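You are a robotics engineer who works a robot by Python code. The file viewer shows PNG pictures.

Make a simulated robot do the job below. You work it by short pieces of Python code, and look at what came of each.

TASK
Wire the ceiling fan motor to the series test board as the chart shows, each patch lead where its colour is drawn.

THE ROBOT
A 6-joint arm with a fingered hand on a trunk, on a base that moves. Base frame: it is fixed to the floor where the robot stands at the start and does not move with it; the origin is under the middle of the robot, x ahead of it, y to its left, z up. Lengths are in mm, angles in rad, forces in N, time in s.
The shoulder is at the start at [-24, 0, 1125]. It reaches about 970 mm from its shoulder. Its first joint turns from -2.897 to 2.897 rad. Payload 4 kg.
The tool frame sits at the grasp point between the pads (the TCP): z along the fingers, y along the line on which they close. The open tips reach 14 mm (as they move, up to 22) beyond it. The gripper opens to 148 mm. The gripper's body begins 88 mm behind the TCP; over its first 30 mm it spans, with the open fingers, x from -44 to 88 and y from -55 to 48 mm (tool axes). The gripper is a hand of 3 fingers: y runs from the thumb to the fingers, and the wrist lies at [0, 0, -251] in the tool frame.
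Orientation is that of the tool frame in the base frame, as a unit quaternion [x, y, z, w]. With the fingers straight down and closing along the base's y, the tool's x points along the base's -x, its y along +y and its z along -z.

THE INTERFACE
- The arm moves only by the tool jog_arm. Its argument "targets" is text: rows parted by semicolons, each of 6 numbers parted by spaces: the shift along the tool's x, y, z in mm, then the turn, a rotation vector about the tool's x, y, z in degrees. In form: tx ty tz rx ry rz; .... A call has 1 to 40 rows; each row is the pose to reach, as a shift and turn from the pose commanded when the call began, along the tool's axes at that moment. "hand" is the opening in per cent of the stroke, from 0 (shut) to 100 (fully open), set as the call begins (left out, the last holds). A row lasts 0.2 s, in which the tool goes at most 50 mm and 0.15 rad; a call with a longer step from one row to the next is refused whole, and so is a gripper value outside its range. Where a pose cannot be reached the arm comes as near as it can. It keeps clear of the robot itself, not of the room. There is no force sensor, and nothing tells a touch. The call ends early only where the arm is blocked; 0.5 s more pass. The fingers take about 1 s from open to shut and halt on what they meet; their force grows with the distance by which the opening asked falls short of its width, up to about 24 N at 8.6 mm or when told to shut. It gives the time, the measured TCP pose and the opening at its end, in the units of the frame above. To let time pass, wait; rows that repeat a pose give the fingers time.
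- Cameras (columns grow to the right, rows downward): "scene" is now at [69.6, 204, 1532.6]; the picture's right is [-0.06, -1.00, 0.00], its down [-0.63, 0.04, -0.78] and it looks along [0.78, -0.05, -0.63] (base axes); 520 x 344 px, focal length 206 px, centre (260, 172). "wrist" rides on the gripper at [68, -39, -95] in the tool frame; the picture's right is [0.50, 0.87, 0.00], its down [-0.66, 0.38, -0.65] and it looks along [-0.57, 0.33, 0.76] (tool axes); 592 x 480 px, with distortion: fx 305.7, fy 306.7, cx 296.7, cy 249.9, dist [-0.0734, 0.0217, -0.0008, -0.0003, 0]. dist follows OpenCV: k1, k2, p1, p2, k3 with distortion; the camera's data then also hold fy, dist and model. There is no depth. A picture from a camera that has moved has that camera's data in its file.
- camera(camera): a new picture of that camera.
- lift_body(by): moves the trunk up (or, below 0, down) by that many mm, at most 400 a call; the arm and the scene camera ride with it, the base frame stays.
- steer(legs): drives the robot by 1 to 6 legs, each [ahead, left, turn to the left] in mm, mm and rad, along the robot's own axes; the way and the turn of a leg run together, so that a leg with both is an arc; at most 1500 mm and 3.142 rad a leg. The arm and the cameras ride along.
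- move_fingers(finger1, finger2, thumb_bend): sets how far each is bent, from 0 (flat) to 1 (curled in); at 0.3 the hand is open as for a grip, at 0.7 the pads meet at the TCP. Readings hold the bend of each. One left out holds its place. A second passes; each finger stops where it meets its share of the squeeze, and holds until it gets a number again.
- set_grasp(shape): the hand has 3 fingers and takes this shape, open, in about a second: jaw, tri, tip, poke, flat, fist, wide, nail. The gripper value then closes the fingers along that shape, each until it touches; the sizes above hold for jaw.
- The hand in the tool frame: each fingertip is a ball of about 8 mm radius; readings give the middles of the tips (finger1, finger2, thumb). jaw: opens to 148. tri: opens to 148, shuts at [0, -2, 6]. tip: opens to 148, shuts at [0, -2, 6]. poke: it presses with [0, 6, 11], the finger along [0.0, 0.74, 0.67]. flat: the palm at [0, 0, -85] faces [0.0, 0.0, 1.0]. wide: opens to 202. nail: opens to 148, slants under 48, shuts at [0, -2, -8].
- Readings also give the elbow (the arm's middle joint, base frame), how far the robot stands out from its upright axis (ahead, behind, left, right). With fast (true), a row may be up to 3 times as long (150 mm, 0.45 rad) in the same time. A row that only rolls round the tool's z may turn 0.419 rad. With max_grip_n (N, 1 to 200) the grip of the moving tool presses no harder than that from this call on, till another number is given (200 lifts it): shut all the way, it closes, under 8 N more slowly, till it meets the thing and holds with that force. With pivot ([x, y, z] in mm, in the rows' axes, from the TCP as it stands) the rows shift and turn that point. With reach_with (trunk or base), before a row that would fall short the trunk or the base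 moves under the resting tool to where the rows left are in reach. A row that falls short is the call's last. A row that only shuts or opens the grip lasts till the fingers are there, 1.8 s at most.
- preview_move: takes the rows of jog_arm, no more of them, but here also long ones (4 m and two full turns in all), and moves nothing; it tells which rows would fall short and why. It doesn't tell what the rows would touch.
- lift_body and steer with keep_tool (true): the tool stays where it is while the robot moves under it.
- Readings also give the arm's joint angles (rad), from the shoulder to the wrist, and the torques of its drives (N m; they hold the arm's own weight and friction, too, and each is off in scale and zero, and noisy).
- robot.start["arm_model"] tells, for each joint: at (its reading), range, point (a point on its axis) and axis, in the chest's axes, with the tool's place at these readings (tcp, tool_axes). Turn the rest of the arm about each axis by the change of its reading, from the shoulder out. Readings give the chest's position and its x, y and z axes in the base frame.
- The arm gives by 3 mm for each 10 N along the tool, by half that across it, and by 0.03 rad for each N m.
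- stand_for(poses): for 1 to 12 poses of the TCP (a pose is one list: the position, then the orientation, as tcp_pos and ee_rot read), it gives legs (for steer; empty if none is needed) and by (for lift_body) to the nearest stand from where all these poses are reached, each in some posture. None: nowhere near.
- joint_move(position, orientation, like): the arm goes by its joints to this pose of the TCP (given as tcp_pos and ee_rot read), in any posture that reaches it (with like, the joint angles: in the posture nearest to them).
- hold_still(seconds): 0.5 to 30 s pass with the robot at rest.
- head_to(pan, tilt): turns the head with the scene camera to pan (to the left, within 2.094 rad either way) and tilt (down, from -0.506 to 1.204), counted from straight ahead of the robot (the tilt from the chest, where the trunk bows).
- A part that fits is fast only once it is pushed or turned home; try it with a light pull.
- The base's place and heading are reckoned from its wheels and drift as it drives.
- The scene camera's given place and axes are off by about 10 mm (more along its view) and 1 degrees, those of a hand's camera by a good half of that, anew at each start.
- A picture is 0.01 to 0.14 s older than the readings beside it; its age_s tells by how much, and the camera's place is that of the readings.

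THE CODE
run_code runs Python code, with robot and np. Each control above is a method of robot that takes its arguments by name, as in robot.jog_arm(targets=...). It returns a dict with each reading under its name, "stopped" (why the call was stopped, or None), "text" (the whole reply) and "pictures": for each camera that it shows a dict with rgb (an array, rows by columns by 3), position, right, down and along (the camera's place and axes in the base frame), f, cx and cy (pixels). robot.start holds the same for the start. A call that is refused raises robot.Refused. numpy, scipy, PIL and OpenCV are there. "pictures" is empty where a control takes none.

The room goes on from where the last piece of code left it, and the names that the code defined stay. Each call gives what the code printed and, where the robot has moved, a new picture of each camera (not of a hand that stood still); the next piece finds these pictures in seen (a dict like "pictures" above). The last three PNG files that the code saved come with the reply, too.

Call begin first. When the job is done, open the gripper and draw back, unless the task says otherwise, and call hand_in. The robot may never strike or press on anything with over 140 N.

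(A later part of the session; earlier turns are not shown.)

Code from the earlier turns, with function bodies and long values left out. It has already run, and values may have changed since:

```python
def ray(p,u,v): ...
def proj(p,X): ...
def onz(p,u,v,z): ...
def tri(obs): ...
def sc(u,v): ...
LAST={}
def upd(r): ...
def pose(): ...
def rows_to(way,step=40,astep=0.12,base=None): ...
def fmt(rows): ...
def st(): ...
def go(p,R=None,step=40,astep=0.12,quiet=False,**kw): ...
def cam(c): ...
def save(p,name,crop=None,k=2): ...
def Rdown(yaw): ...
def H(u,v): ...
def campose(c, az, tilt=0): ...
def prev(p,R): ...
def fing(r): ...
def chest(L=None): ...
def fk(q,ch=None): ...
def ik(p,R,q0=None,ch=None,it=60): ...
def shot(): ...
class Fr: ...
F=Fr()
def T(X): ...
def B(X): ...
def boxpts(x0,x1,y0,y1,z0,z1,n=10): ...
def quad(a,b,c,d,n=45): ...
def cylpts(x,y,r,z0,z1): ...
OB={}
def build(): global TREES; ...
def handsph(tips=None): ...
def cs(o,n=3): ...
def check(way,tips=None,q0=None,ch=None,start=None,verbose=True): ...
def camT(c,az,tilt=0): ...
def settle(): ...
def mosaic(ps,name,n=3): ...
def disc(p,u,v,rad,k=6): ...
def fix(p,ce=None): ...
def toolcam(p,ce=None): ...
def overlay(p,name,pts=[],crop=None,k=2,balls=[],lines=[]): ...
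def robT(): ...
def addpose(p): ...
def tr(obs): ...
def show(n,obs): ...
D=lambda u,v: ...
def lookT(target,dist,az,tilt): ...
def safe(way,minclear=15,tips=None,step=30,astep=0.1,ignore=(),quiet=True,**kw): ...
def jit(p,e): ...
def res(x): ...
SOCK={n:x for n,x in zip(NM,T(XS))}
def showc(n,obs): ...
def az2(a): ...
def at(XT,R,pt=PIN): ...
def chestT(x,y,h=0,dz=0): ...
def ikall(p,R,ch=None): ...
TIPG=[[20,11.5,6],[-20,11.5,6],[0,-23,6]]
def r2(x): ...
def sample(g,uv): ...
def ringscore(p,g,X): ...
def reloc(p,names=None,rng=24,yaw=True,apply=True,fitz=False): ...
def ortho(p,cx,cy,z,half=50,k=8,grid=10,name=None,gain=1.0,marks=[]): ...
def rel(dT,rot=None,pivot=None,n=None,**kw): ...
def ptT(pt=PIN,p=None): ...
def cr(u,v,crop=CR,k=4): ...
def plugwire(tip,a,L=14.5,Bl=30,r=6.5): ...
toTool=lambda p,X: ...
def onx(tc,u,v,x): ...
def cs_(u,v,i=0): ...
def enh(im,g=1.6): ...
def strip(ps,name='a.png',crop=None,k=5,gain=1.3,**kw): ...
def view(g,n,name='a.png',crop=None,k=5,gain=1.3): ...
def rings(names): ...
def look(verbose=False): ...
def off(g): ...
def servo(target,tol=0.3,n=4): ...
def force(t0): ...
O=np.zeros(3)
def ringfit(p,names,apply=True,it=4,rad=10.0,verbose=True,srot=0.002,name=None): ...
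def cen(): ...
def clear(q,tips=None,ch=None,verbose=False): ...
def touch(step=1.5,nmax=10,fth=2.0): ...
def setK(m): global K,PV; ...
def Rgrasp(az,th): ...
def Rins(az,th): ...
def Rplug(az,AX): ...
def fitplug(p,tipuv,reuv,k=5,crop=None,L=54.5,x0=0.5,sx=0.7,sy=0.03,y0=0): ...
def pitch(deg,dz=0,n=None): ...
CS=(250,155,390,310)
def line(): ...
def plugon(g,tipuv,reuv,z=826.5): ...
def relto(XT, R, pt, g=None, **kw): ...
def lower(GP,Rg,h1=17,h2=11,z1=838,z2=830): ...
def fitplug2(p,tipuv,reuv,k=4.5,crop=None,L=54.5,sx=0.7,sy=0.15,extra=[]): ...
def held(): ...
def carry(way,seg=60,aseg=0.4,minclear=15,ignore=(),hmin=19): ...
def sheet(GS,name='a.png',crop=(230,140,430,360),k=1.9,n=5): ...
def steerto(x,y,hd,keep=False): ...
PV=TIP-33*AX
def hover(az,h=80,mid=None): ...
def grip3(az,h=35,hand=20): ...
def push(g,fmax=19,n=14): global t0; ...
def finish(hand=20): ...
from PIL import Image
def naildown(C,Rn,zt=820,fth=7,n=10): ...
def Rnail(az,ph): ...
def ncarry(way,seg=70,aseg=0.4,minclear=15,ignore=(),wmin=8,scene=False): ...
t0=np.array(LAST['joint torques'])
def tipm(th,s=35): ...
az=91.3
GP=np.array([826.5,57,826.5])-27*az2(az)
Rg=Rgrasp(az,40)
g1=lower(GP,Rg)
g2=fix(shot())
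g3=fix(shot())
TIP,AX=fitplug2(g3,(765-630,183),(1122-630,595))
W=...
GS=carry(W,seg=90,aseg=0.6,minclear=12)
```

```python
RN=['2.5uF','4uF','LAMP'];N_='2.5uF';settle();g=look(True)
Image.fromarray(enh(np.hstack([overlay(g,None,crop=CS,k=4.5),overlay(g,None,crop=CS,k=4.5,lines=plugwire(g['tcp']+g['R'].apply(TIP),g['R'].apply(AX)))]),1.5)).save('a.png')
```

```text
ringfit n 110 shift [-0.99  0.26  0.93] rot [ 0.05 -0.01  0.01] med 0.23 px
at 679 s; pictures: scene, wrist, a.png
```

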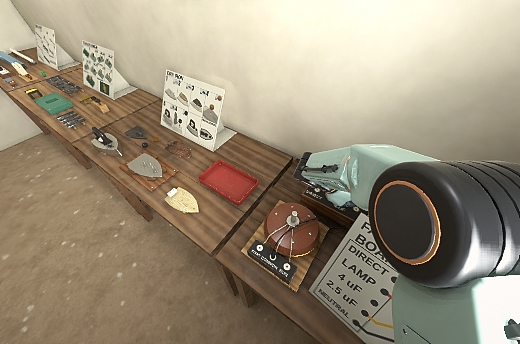

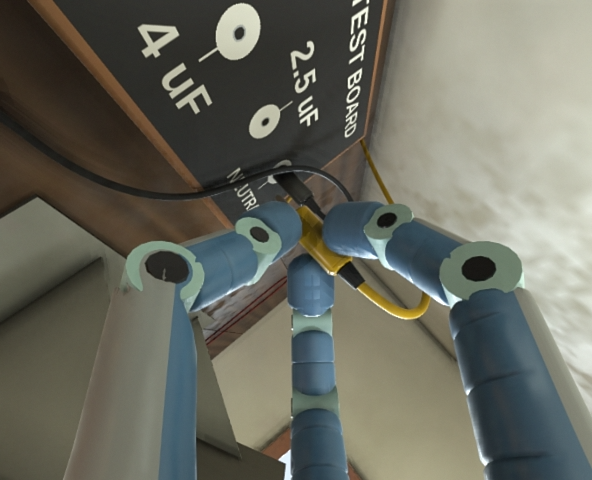

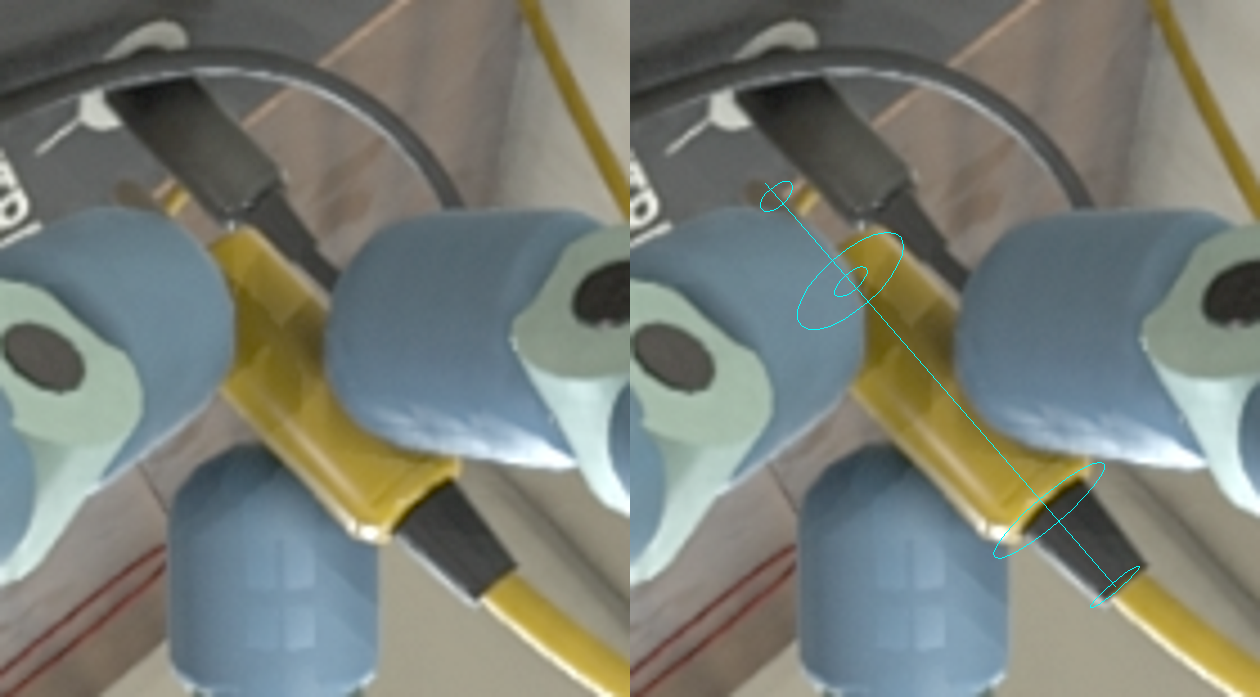

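```python
TIP,AX=fitplug2(g,(120,184),(498,584));PV=TIP-33*AX
Ri=Rplug(-47,AX);w=[at(SOCK[N_]+[0,0,18],Ri,TIP)];check(w+[at(SOCK[N_]+[0,0,-6],Ri,TIP)])
relto(SOCK[N_]+[0,0,18],Ri,TIP,g);settle();g=look(True);print(off(g));relto(SOCK[N_]+[0,0,8],Ri,TIP,g);settle()
g=servo(np.array([0,0,3.]));view(g,N_,crop=(240,160,330,250),k=8);print(held())
```

```text
tip [ -0.546 -19.127  30.183] axis [-0.023 -0.724  0.69 ] theta 46.4 skew -1.3 res [-0.  -0.   0.   0.   0.  -0.2] dist [12.1 12.1 14.9] pinch 34.6 from tip
ikerr 0.0 q [-0.65  0.8   1.54 -1.16  1.01  2.3 ] fing-board:6 fing-plugN:30 hand-bulb:36 hand-board:49
ringfit n 120 shift [-0.34 -0.73  0.02] rot [ 0.07 -0.    0.05] med 0.22 px
[-2.022 -0.751 18.004]
servo [-0.278 -0.     3.023]
23.321449354617734
at 685 s; pictures: scene, wrist, a.png
```

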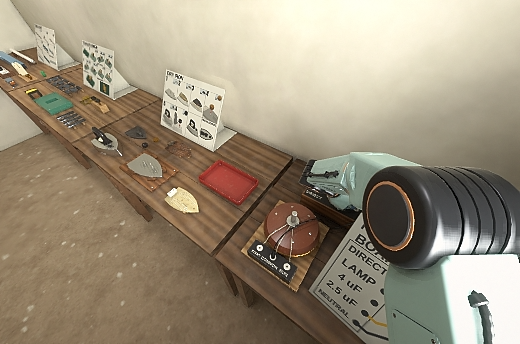

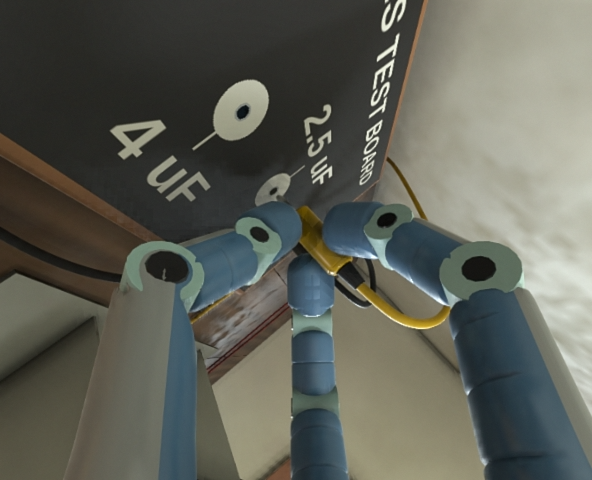

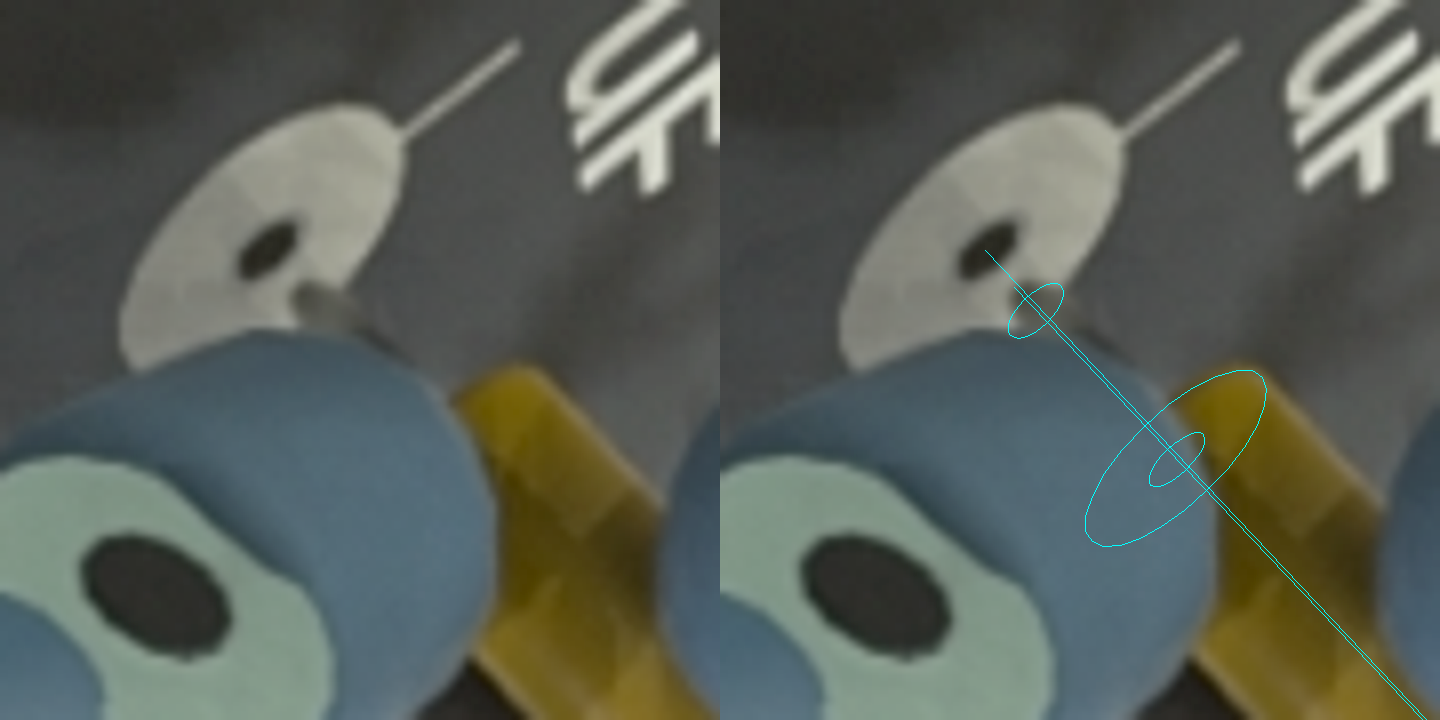

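```python
def feed(g,zs,fmax=2.5,gain=0.6):
    global t0
    t0=np.array(LAST['joint torques']);GS=[g]
    for z in zs:
        e=off(g)-[0,0,z];rel(-e*[gain,gain,1]);settle();g=look();f=force(t0);print(off(g).round(2),f,'%.1f'%held());GS.append(g)
        if f[2]>fmax: break
    return g,GS
g,GS=feed(g,[1,-1,-2.5,-4])
sheet(GS,crop=(250,165,370,300),k=4,n=3)
```

```text
[ 0.3  -1.03  0.15] [ 0.3 -0.1 -0.2] 23.3
[-0.31 -0.03 -0.83] [ 0.2  0.  -0.1] 23.3
[-0.25 -0.23 -2.93] [ 0.2 -0.1  0. ] 23.3
[ 0.52  0.24 -2.88] [ 0.1 -0.3  0.2] 23.3
at 689 s; pictures: scene, wrist, a.png
```

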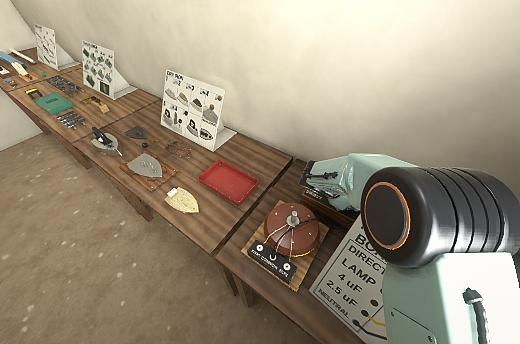

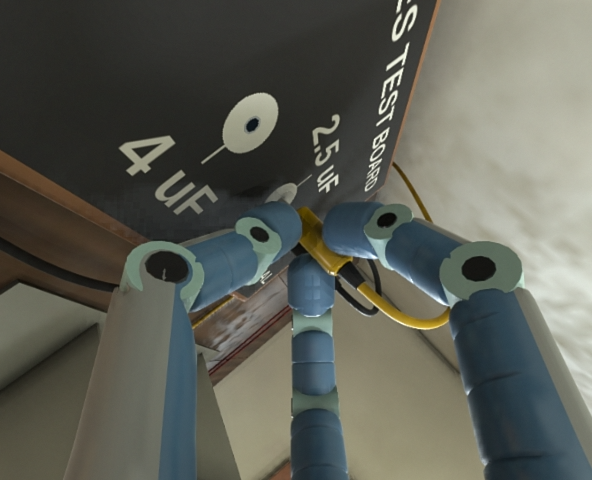

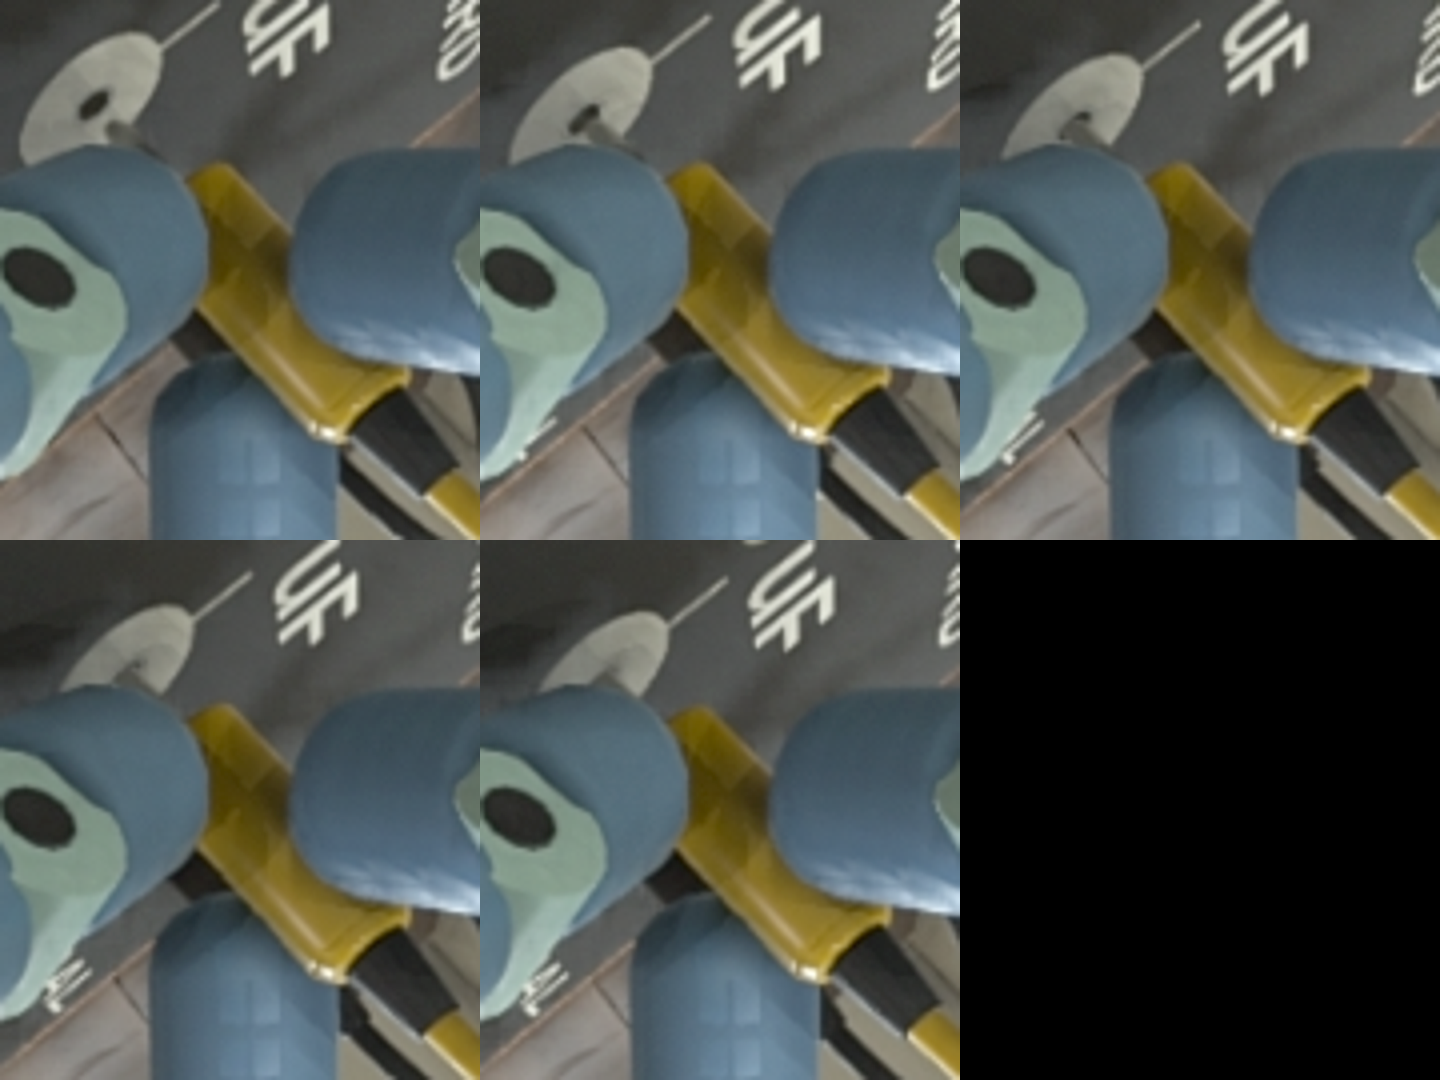

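```python
g,GS=feed(g,[-5,-6.5,-7.5],fmax=2.0,gain=0.4);line()
sheet(GS,crop=(250,165,370,300),k=3,n=4)
```

```text
[-0.09  0.62 -4.88] [0.1 0.1 1.7] 24.0
[-0.35  0.7  -6.16] [-0.1  0.2  2.7] 24.0
[779.2 202.6 909.5] w 9.2 [[12.2, 5.1, 3.8], [-11.8, 5.2, 3.5], [-0.1, -15.5, 6.1]] [0.68, 0.68, 0.65] [-1.65, -21.12, 0.35, -5.07, -0.2, 0.07, 0.1]
at 691 s; pictures: scene, wrist, a.png
```

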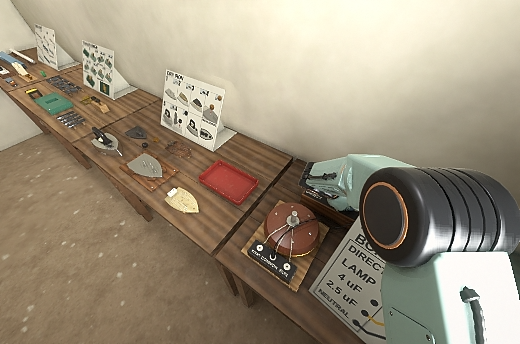

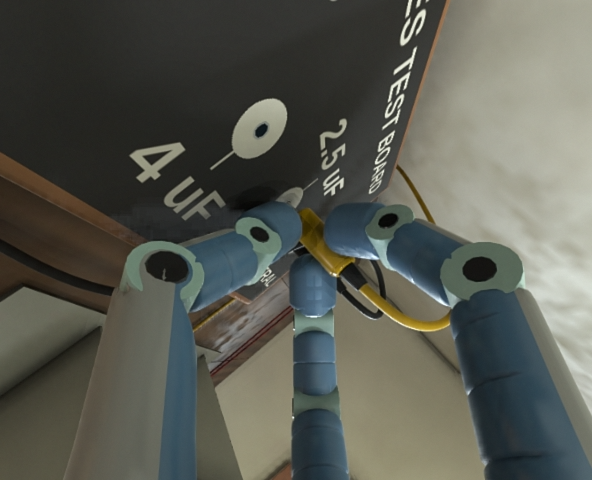

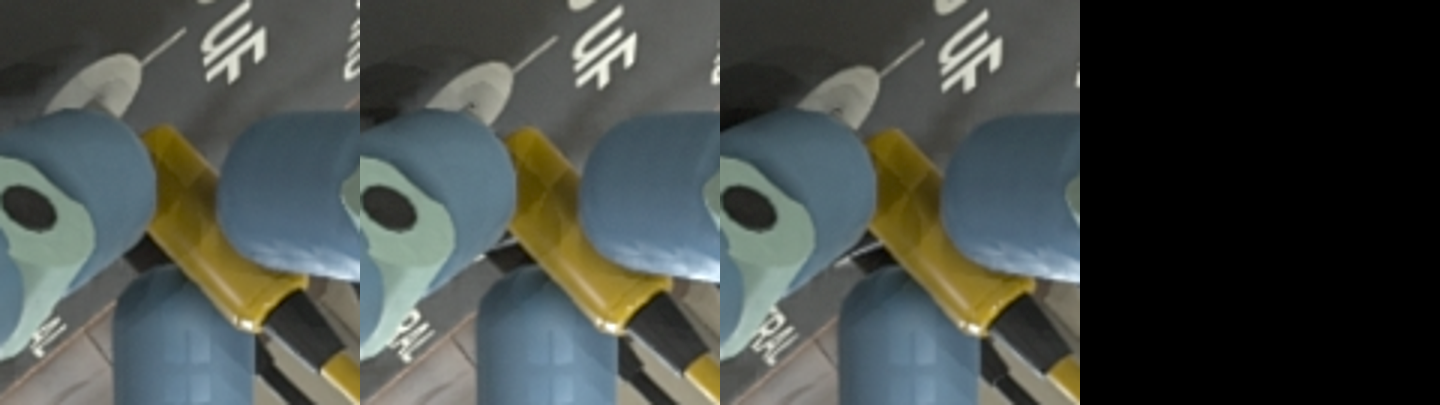

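```python
GS=[g]
for i in range(2):
    pitch(7,dz=-0.6);settle();g=look();e=ptT(PV,g)-SOCK[N_];print(e.round(1),force(t0),'%.1f'%held());GS.append(g)
    if held()<19: break
    rel([-0.6*e[0],-0.6*e[1],-0.8]);settle();g=look();print((ptT(PV,g)-SOCK[N_]).round(1),force(t0),'%.1f'%held());GS.append(g)
line();sheet(GS,crop=(250,165,370,300),k=4,n=3)
```

```text
[ 0.3  0.6 25.9] [-0.2 -0.3  3.3] 24.6
[-0.7 -0.  24.6] [ 0. -0.  3.] 24.6
[-0.3  0.7 23.9] [-0.6 -0.8  3.5] 24.6
[ 0.1 -0.1 22.9] [-0.6 -0.7  4.1] 24.6
[778.2 201.8 907.8] w 9.8 [[12.2, 5.1, 3.8], [-12.4, 6.3, 4.7], [-0.1, -15.5, 6.1]] [0.68, 0.68, 0.65] [-1.66, -20.51, 0.19, -5.12, -0.01, -0.1, 0.11]
at 696 s; pictures: scene, wrist, a.png
```

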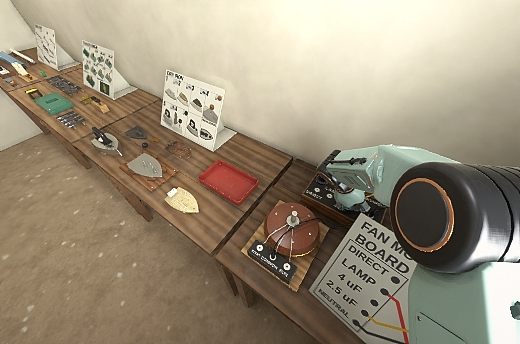

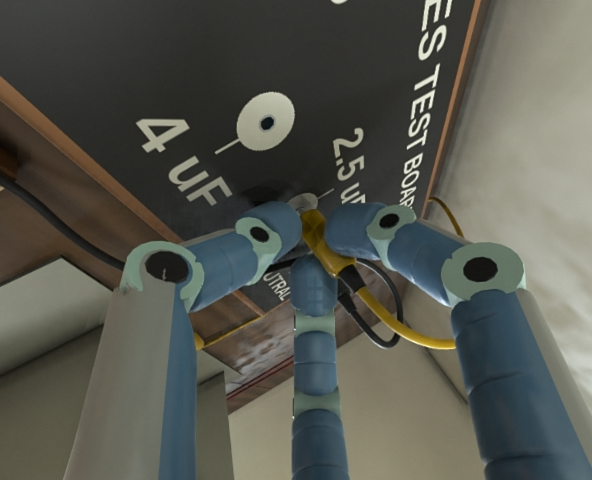

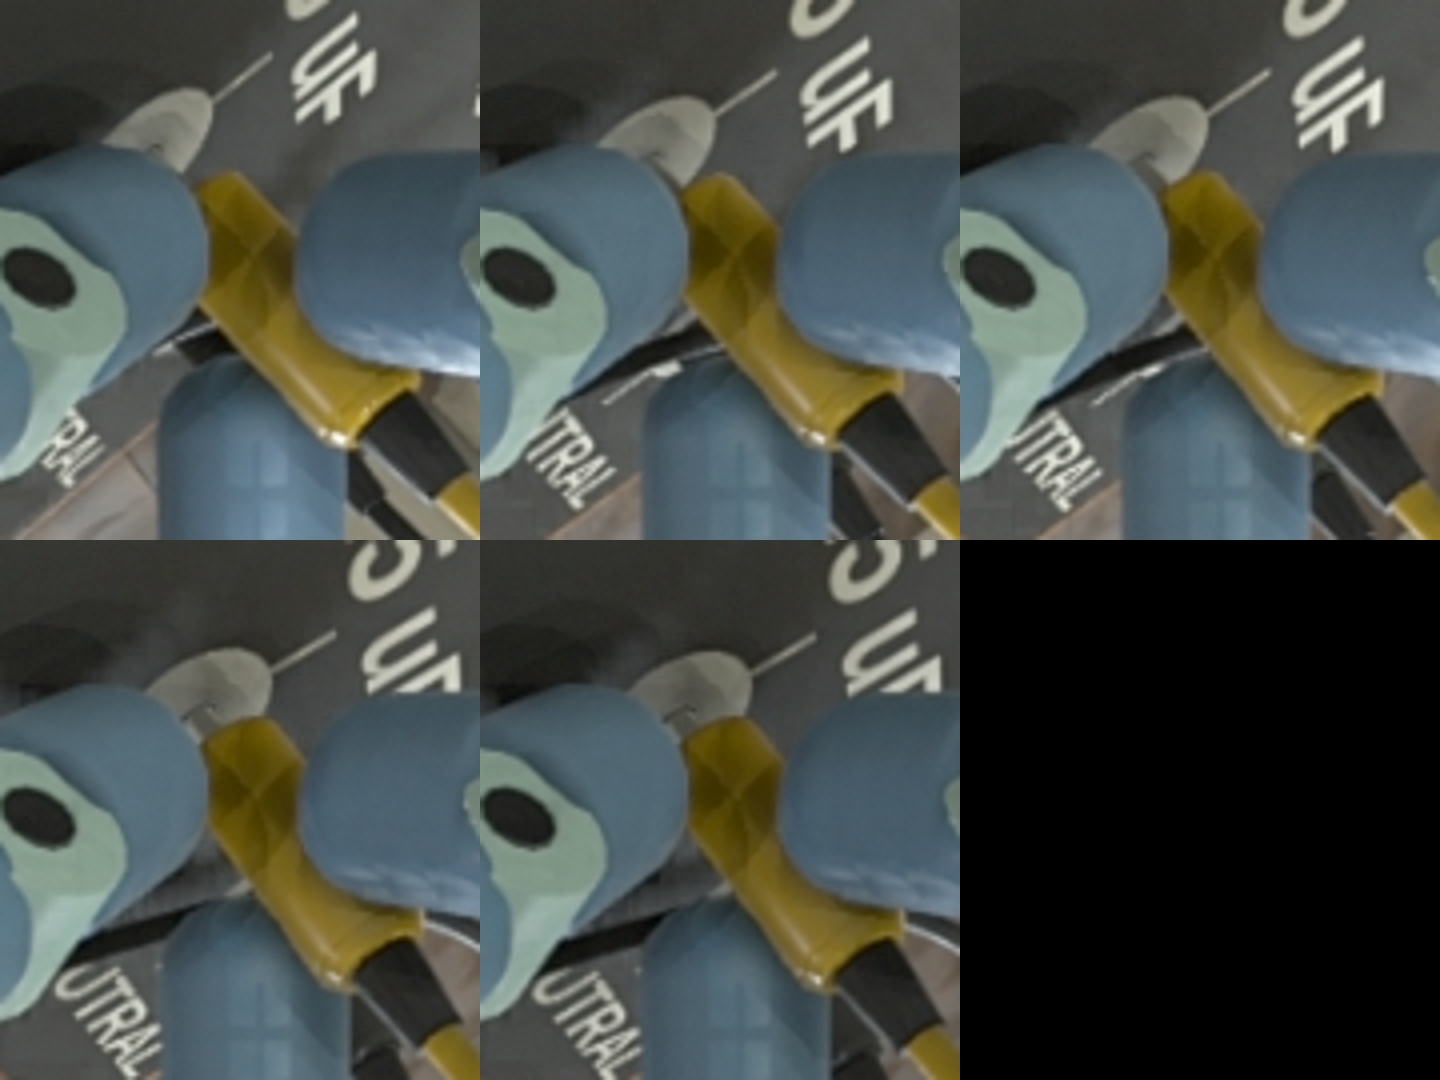

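```python
rel([0,0,1.5]);upd(robot.jog_arm(targets='0 0 0 0 0 0',hand=20));settle();g0=look();setK(0)
Rv=Rins(-80,0);check([at(SOCK[N_]+[0,0,40],Rv,O)],tips=TIPG)
relto(SOCK[N_]+[0,0,40],Rv,O,g0);settle();g=look(True);print(ptT(O,g)-SOCK[N_])
strip([g0,g],crop=(220,120,440,340),k=3.3)
```

```text
ikerr 0.0 q [-0.35  0.75  1.28 -0.06  0.98  1.78] fing-board:8 hand-bulb:20 fing-plugN:22 hand-plugN:35
ringfit n 164 shift [-0.21 -0.24  0.57] rot [0.05 0.06 0.1 ] med 0.28 px
[-0.584  1.718 40.607]
at 701 s; pictures: scene, wrist, a.png
```

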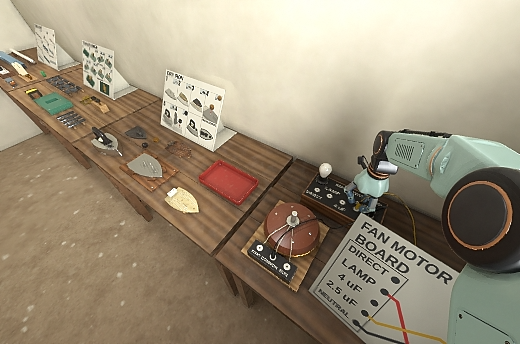

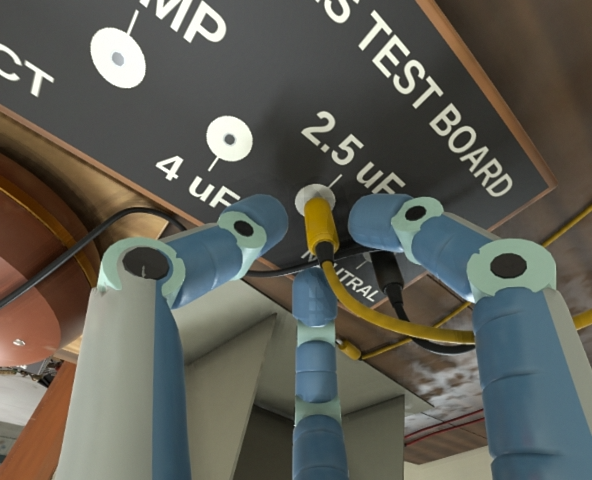

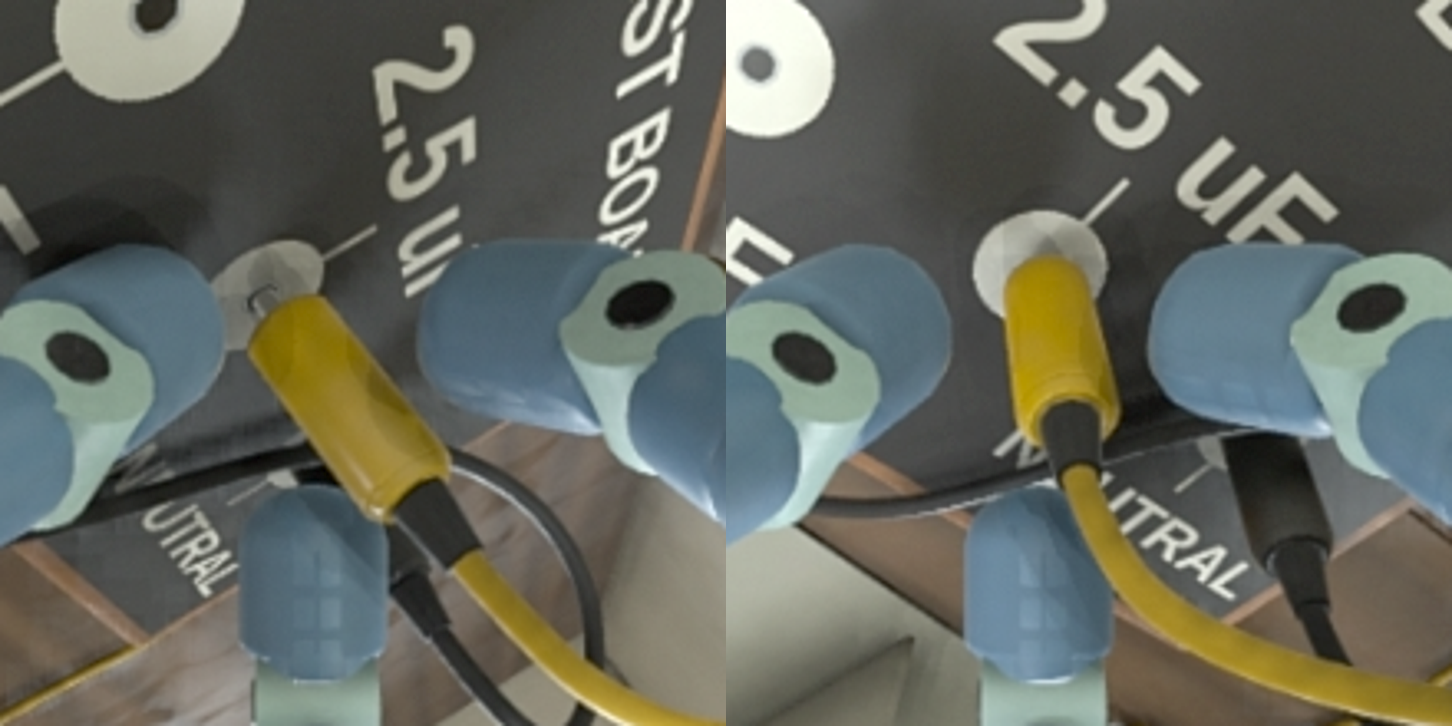

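```python
relto(SOCK[N_]+[0,0,34],Rv,O,g);settle();g0=look();print(ptT(O,g0)-SOCK[N_])
upd(robot.jog_arm(targets='0 0 0 0 0 0',hand=0,max_grip_n=200));settle();line();g=look()
g=push(g)
```

```text
[-0.685 -0.584 34.755]
[780.4 195.7 904.6] w 8.6 [[10.3, 6.1, 4.6], [-10.4, 5.1, 5.0], [0.2, -10.1, 4.7]] [0.68, 0.68, 0.68] [-0.54, -24.62, 0.26, -6.99, -0.16, 0.04, 0.09]
[-0.634 -0.561 29.614]
[-0.397 -0.72  28.826] [-0.3 -0.6  4.1]
[-0.361 -0.228 28.391] [-0.1 -0.4  6.8]
[ 0.074 -0.457 27.883] [-0.7  0.1  9.6]
[-0.059 -0.106 26.539] [-0.9 -0.1 11.7]
[-0.049  0.123 25.814] [-0.9 -0.4 12.9]
[-0.203  0.183 22.232] [-1.   0.1 11.2]
[-0.206 -0.178 21.995] [-1.1 -0.3 12.1]
[-0.255  0.114 21.662] [-1.5 -0.4 16.4]
[ 0.008 -0.235 21.378] [-3.9  1.8 21.1]
at 713 s; pictures: scene, wrist, a.png
```

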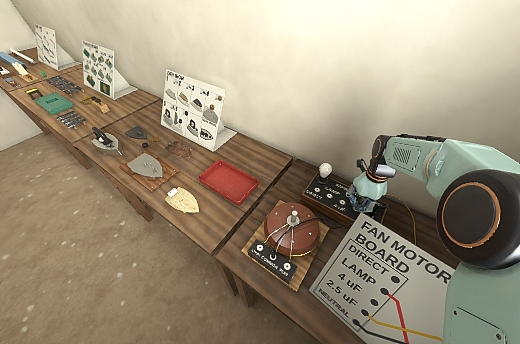

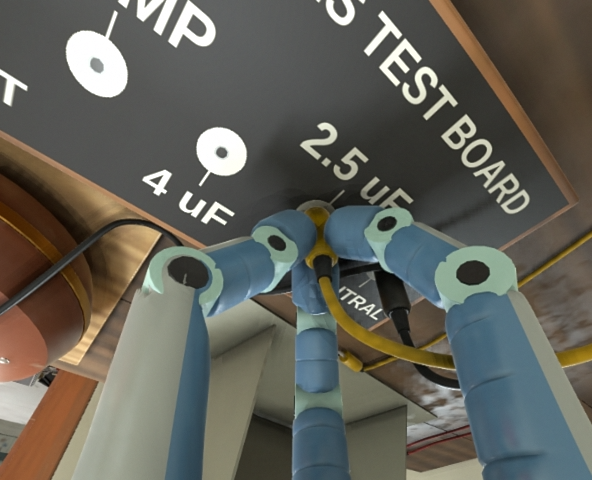

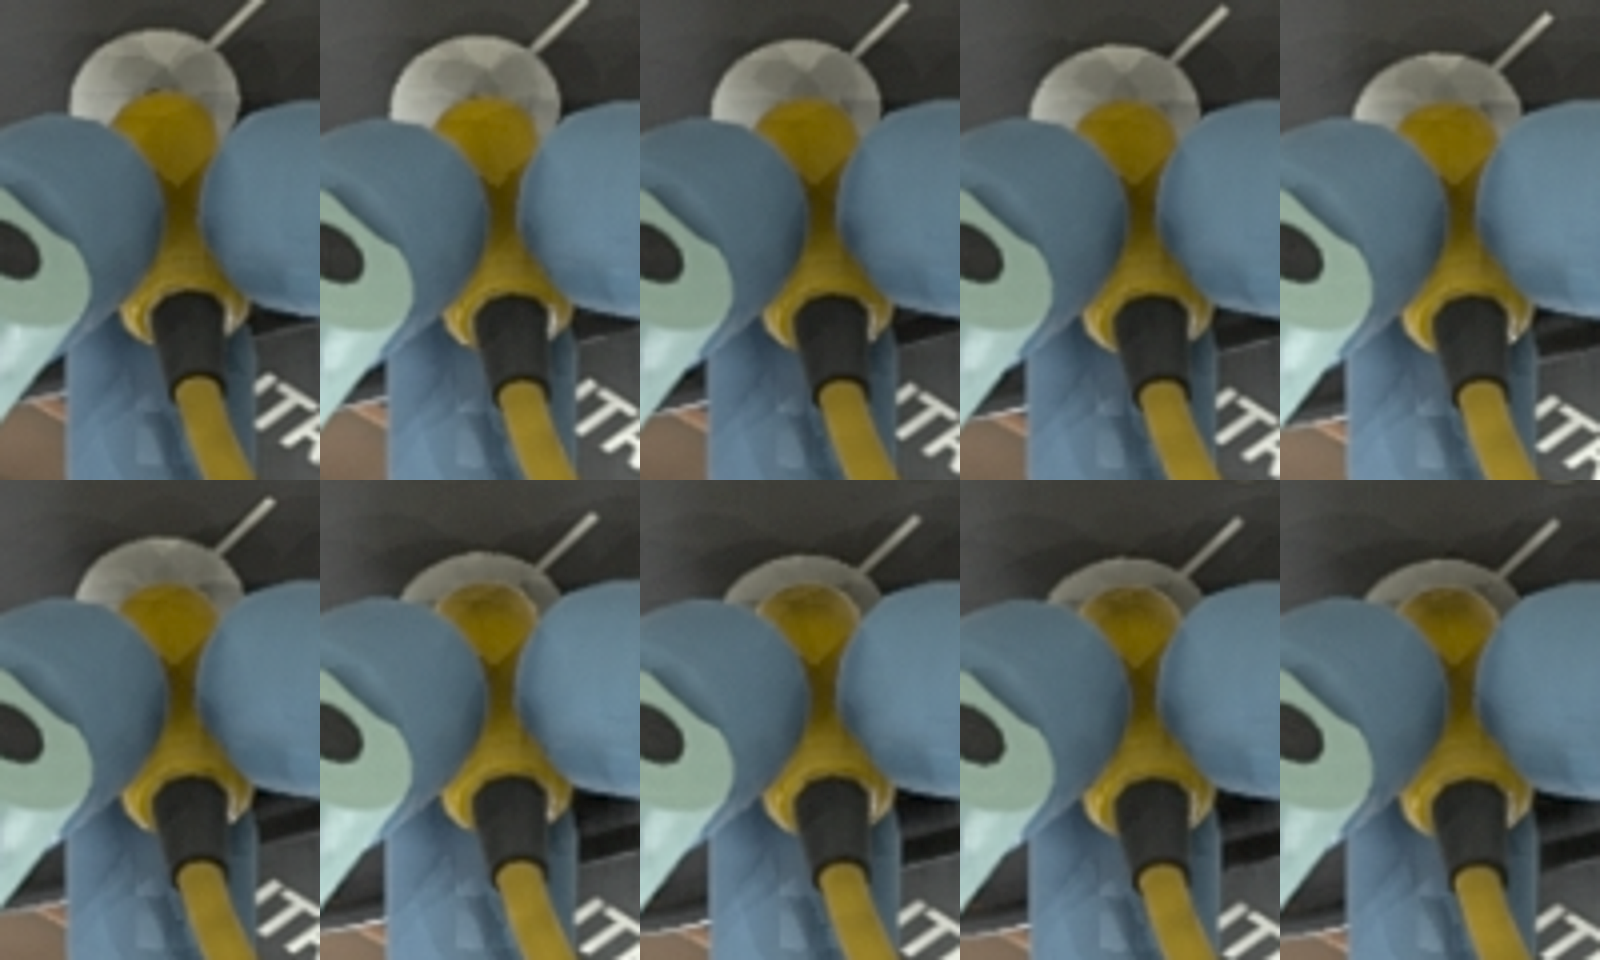

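```python
g=finish();rel([0,0,45]);settle();g2=look();rel([0,0,70]);settle();g3=fix(shot())
OB['plugY']=np.vstack([cylpts(780,200,7,882,930),cylpts(783,198,4,930,975)]);build()
strip([g,g2,g3],crop=(200,60,480,400),k=1.8)
```

```text
[ 0.006 -0.188 21.502] [-2.7  1.1 16.6]
[-0.231  0.431 21.775] [-4.6 -0.6 13.3]
[-0.068  0.582 21.935] [-3.9 -0.4  7.9]
[-0.202  0.922 22.07 ] [-1.4  1.   2.9]
[ 0.062  0.731 22.365] [-1.5  1.1  1.1]
[-0.148  0.415 22.693] [-2.5  2.7 -3. ]
at 721 s; pictures: scene, wrist, b.png, a.png
```

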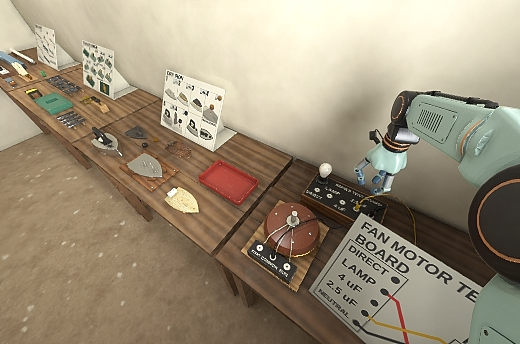

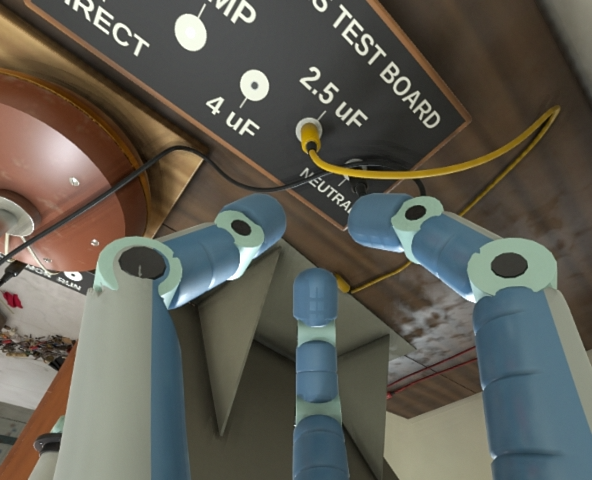

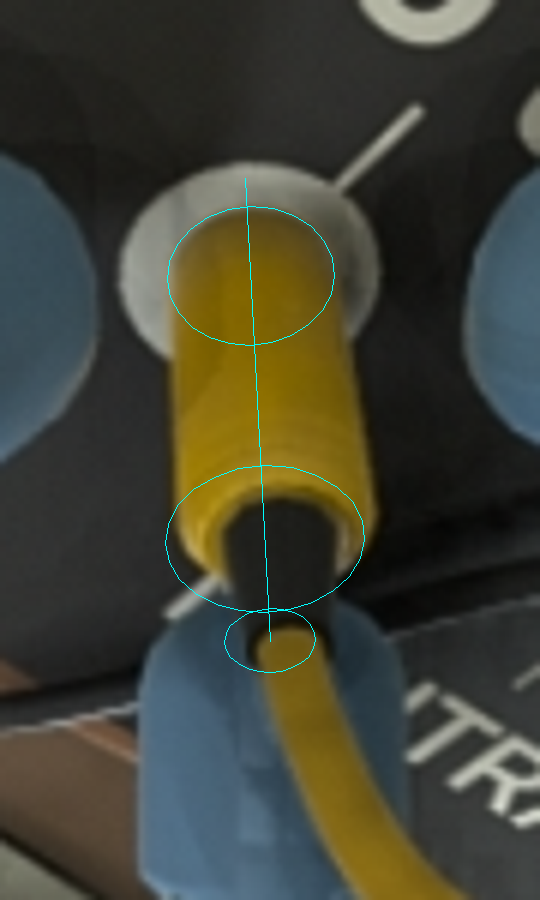

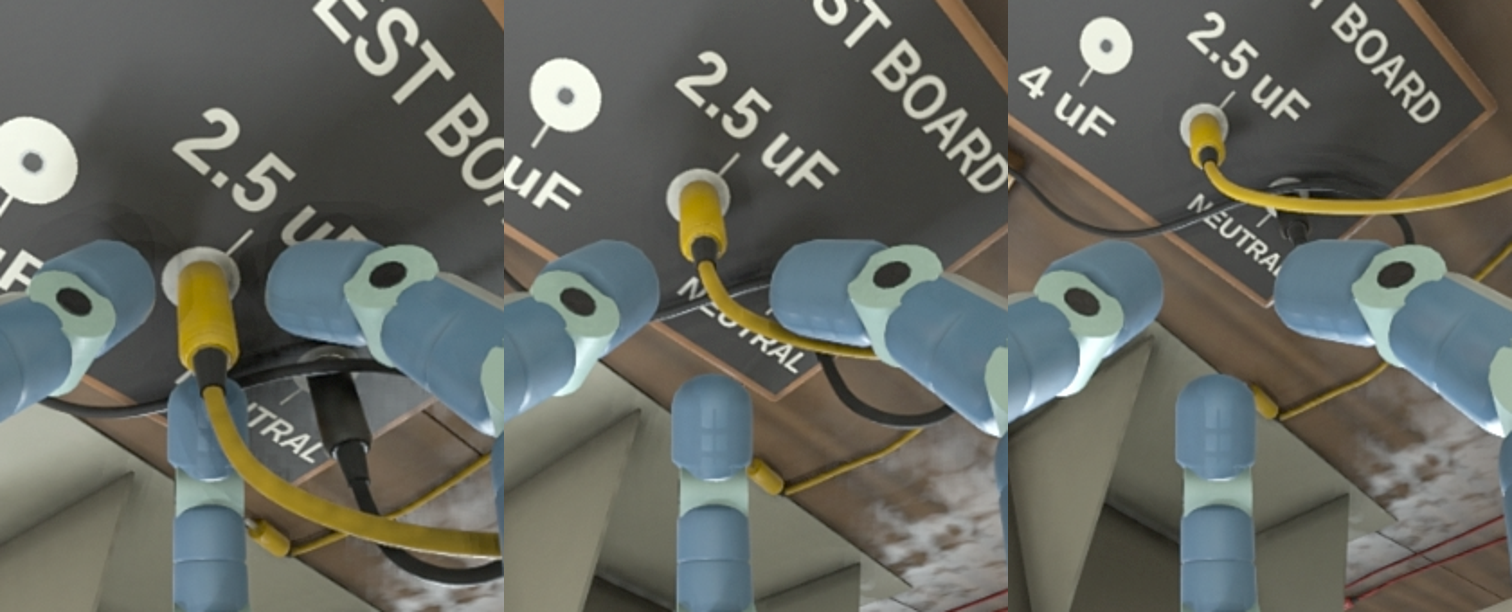

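```python
w=[at([780,150,1090],Rins(-80,0),O),camT([760,-10,1190],150,8)];check(w);safe(w,minclear=20);upd(robot.jog_arm(targets='0 0 0 0 0 0',hand=70));settle();g=fix(shot());save(g,'a.png');F.t[2]=0
ortho(g,770,0,824,half=200,k=2.7,grid=20,name='b.png',gain=1.4)
```

```text
ikerr 100.1 q [ 0.13  1.14  0.27  0.43  2.01 -0.46] hand-backwall:-8 arm-backwall:-8 arm-chart:42 fing-plugY:58
Traceback (most recent call last):
  File "code146", line 2, in <module>
    w=[at([780,150,1090],Rins(-80,0),O),camT([760,-10,1190],150,8)];check(w);safe(w,minclear=20);upd(robot.jog_arm(targets='0 0 0 0 0 0',hand=70));settle();g=fix(shot());save(g,'a.png');F.t[2]=0
                                                                             ~~~~^^^^^^^^^^^^^^^
  File "code23", line 4, in safe
    if e>2 or o[0][0]<minclear: raise RuntimeError('unsafe: ikerr %.1f %s q %s'%(e,cs(o),q.round(2)))
                                ^^^^^^^^^^^^^^^^^^^^^^^^^^^^^^^^^^^^^^^^^^^^^^^^^^^^^^^^^^^^^^^^^^^^^
RuntimeError: unsafe: ikerr 100.1 hand-backwall:-8 arm-backwall:-8 arm-chart:42 q [ 0.13  1.14  0.    0.27  0.43  2.01 -0.46]
at 721 s; pictures: none, as the robot has not moved
```

```python
w=[at([780,150,1090],Rins(-80,0),O),at([760,20,1080],Rins(-50,0),O)];check(w);safe(w,minclear=20);upd(robot.jog_arm(targets='0 0 0 0 0 0',hand=70));settle();g=fix(shot());save(g,'a.png');F.t[2]=0
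ortho(g,770,0,824,half=200,k=2.7,grid=20,name='b.png',gain=1.4)
```

```text
ikerr 0.0 q [-0.06  0.42  1.39 -0.01  1.2   0.94] fing-plugY:58 fing-plugN:63 hand-backwall:91 arm-backwall:116
at 725 s; pictures: scene, wrist, a.png, b.png
```

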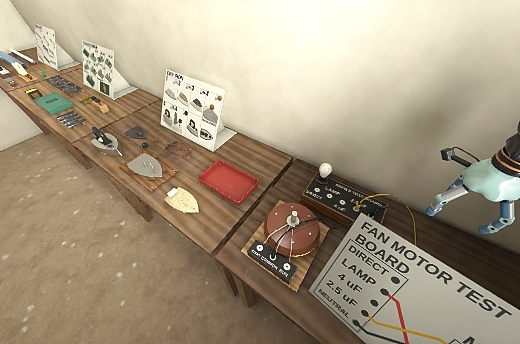

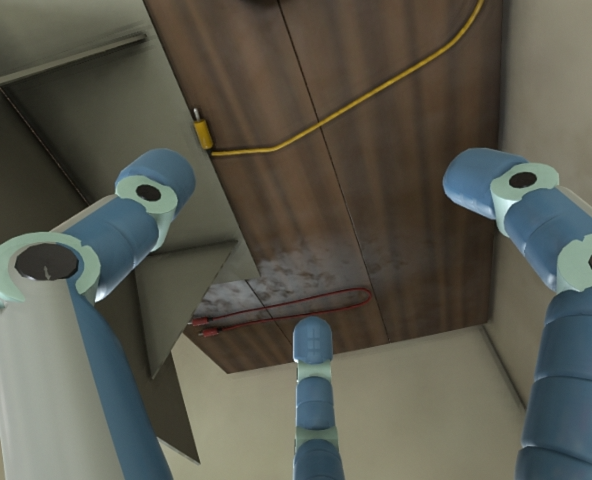

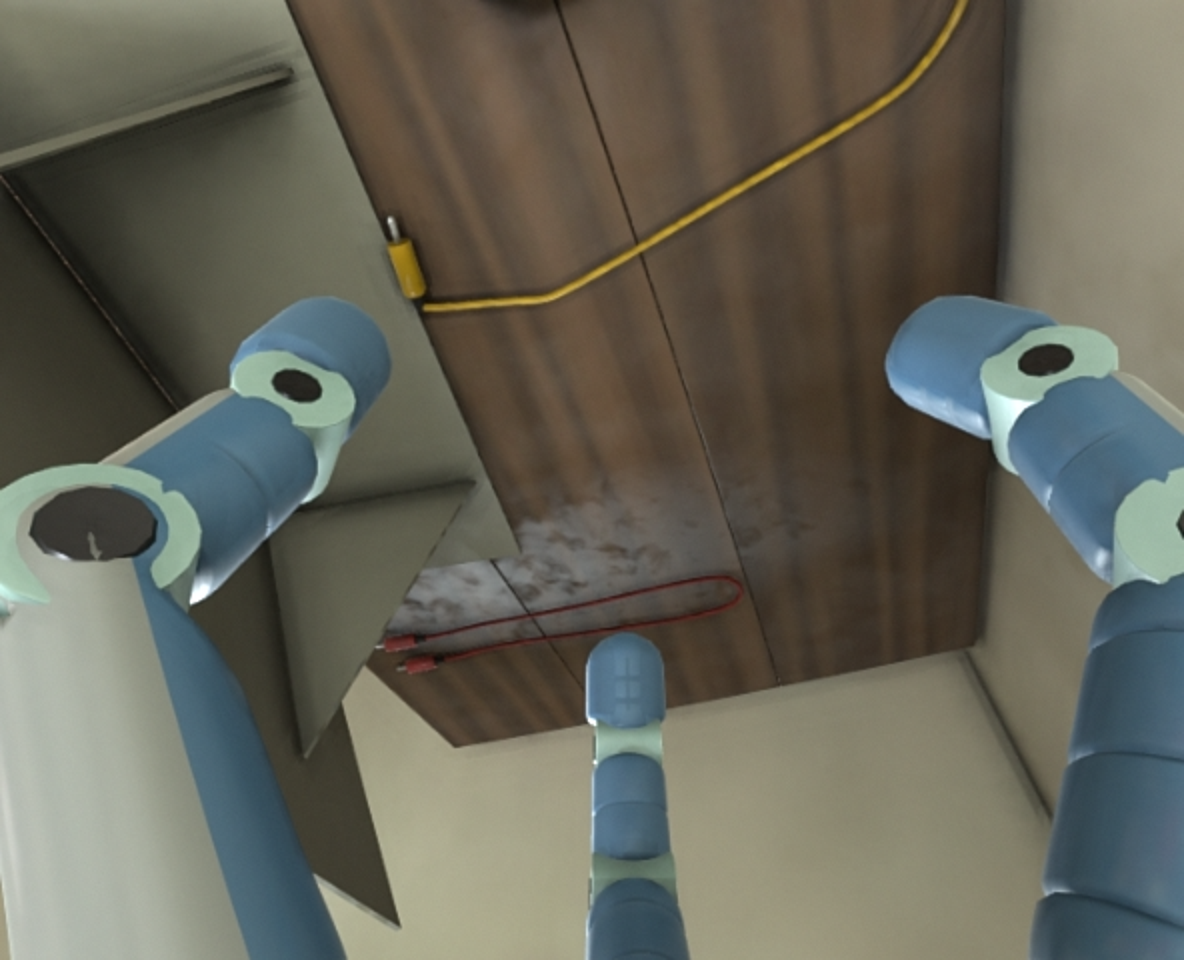

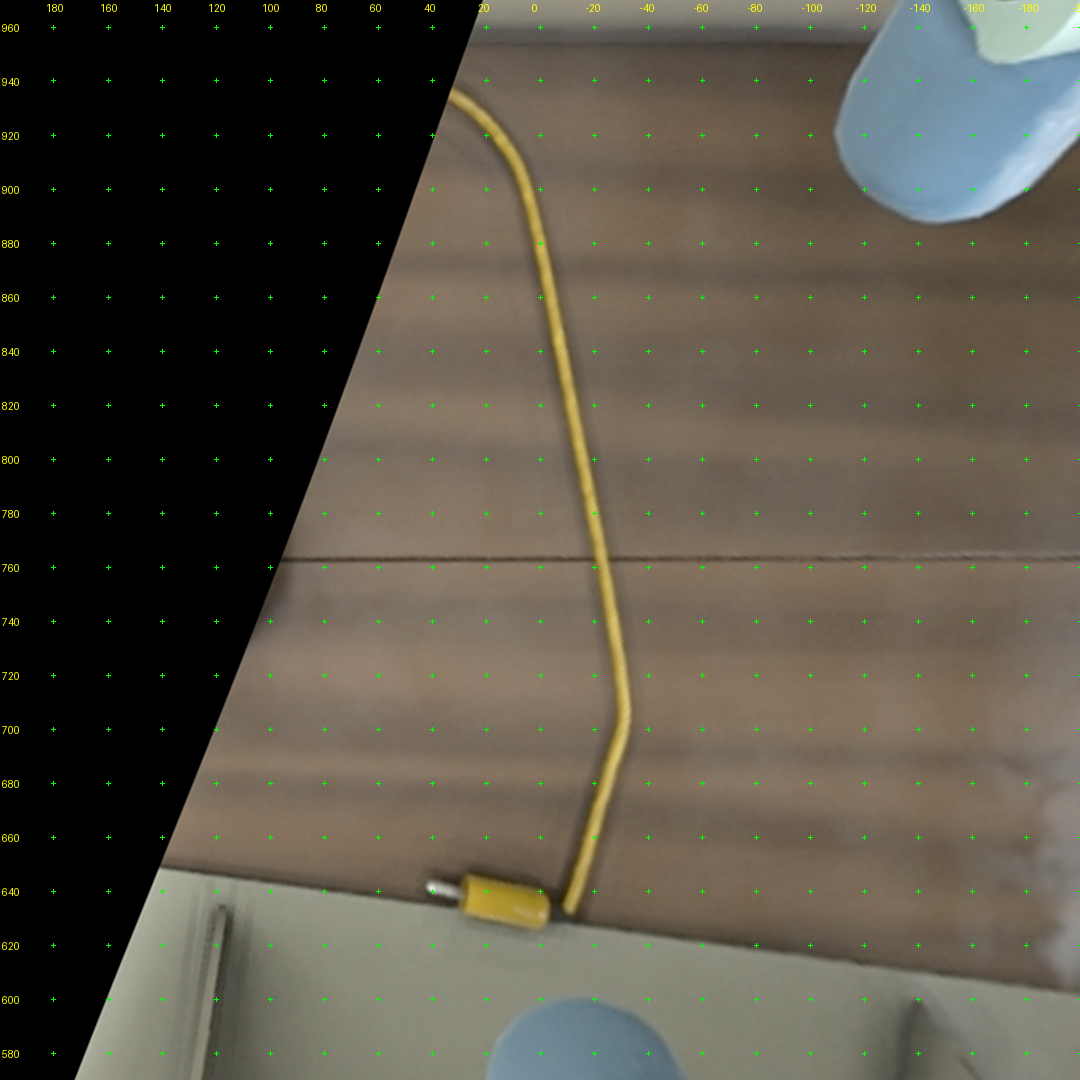

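```python
upd(robot.jog_arm(targets='0 0 0 0 0 0',hand=1,max_grip_n=5));settle()
Rv=Rins(-50,0);E=np.array([0,0,15.5])
P=[[725,-4],[745,-50],[785,-105],[835,-150]]
w=[at([735,0,960],Rv,E),at([*P[0],850],Rv,E)];check(w+[at([*p,822],Rv,E) for p in P])
safe(w,minclear=12);settle();g=fix(shot());ortho(g,720,-10,823,half=60,k=7,grid=10,name='b.png',gain=1.4,marks=[P[0]]);print(ptT(E,g))
```

```text
ikerr 0.0 q [0.22 0.96 1.1  0.04 0.95 0.64] fing-table:2 hand-board:47 hand-plugN:50 arm-chart:52
[727.029  -3.763 849.111]
at 734 s; pictures: scene, wrist, b.png
```

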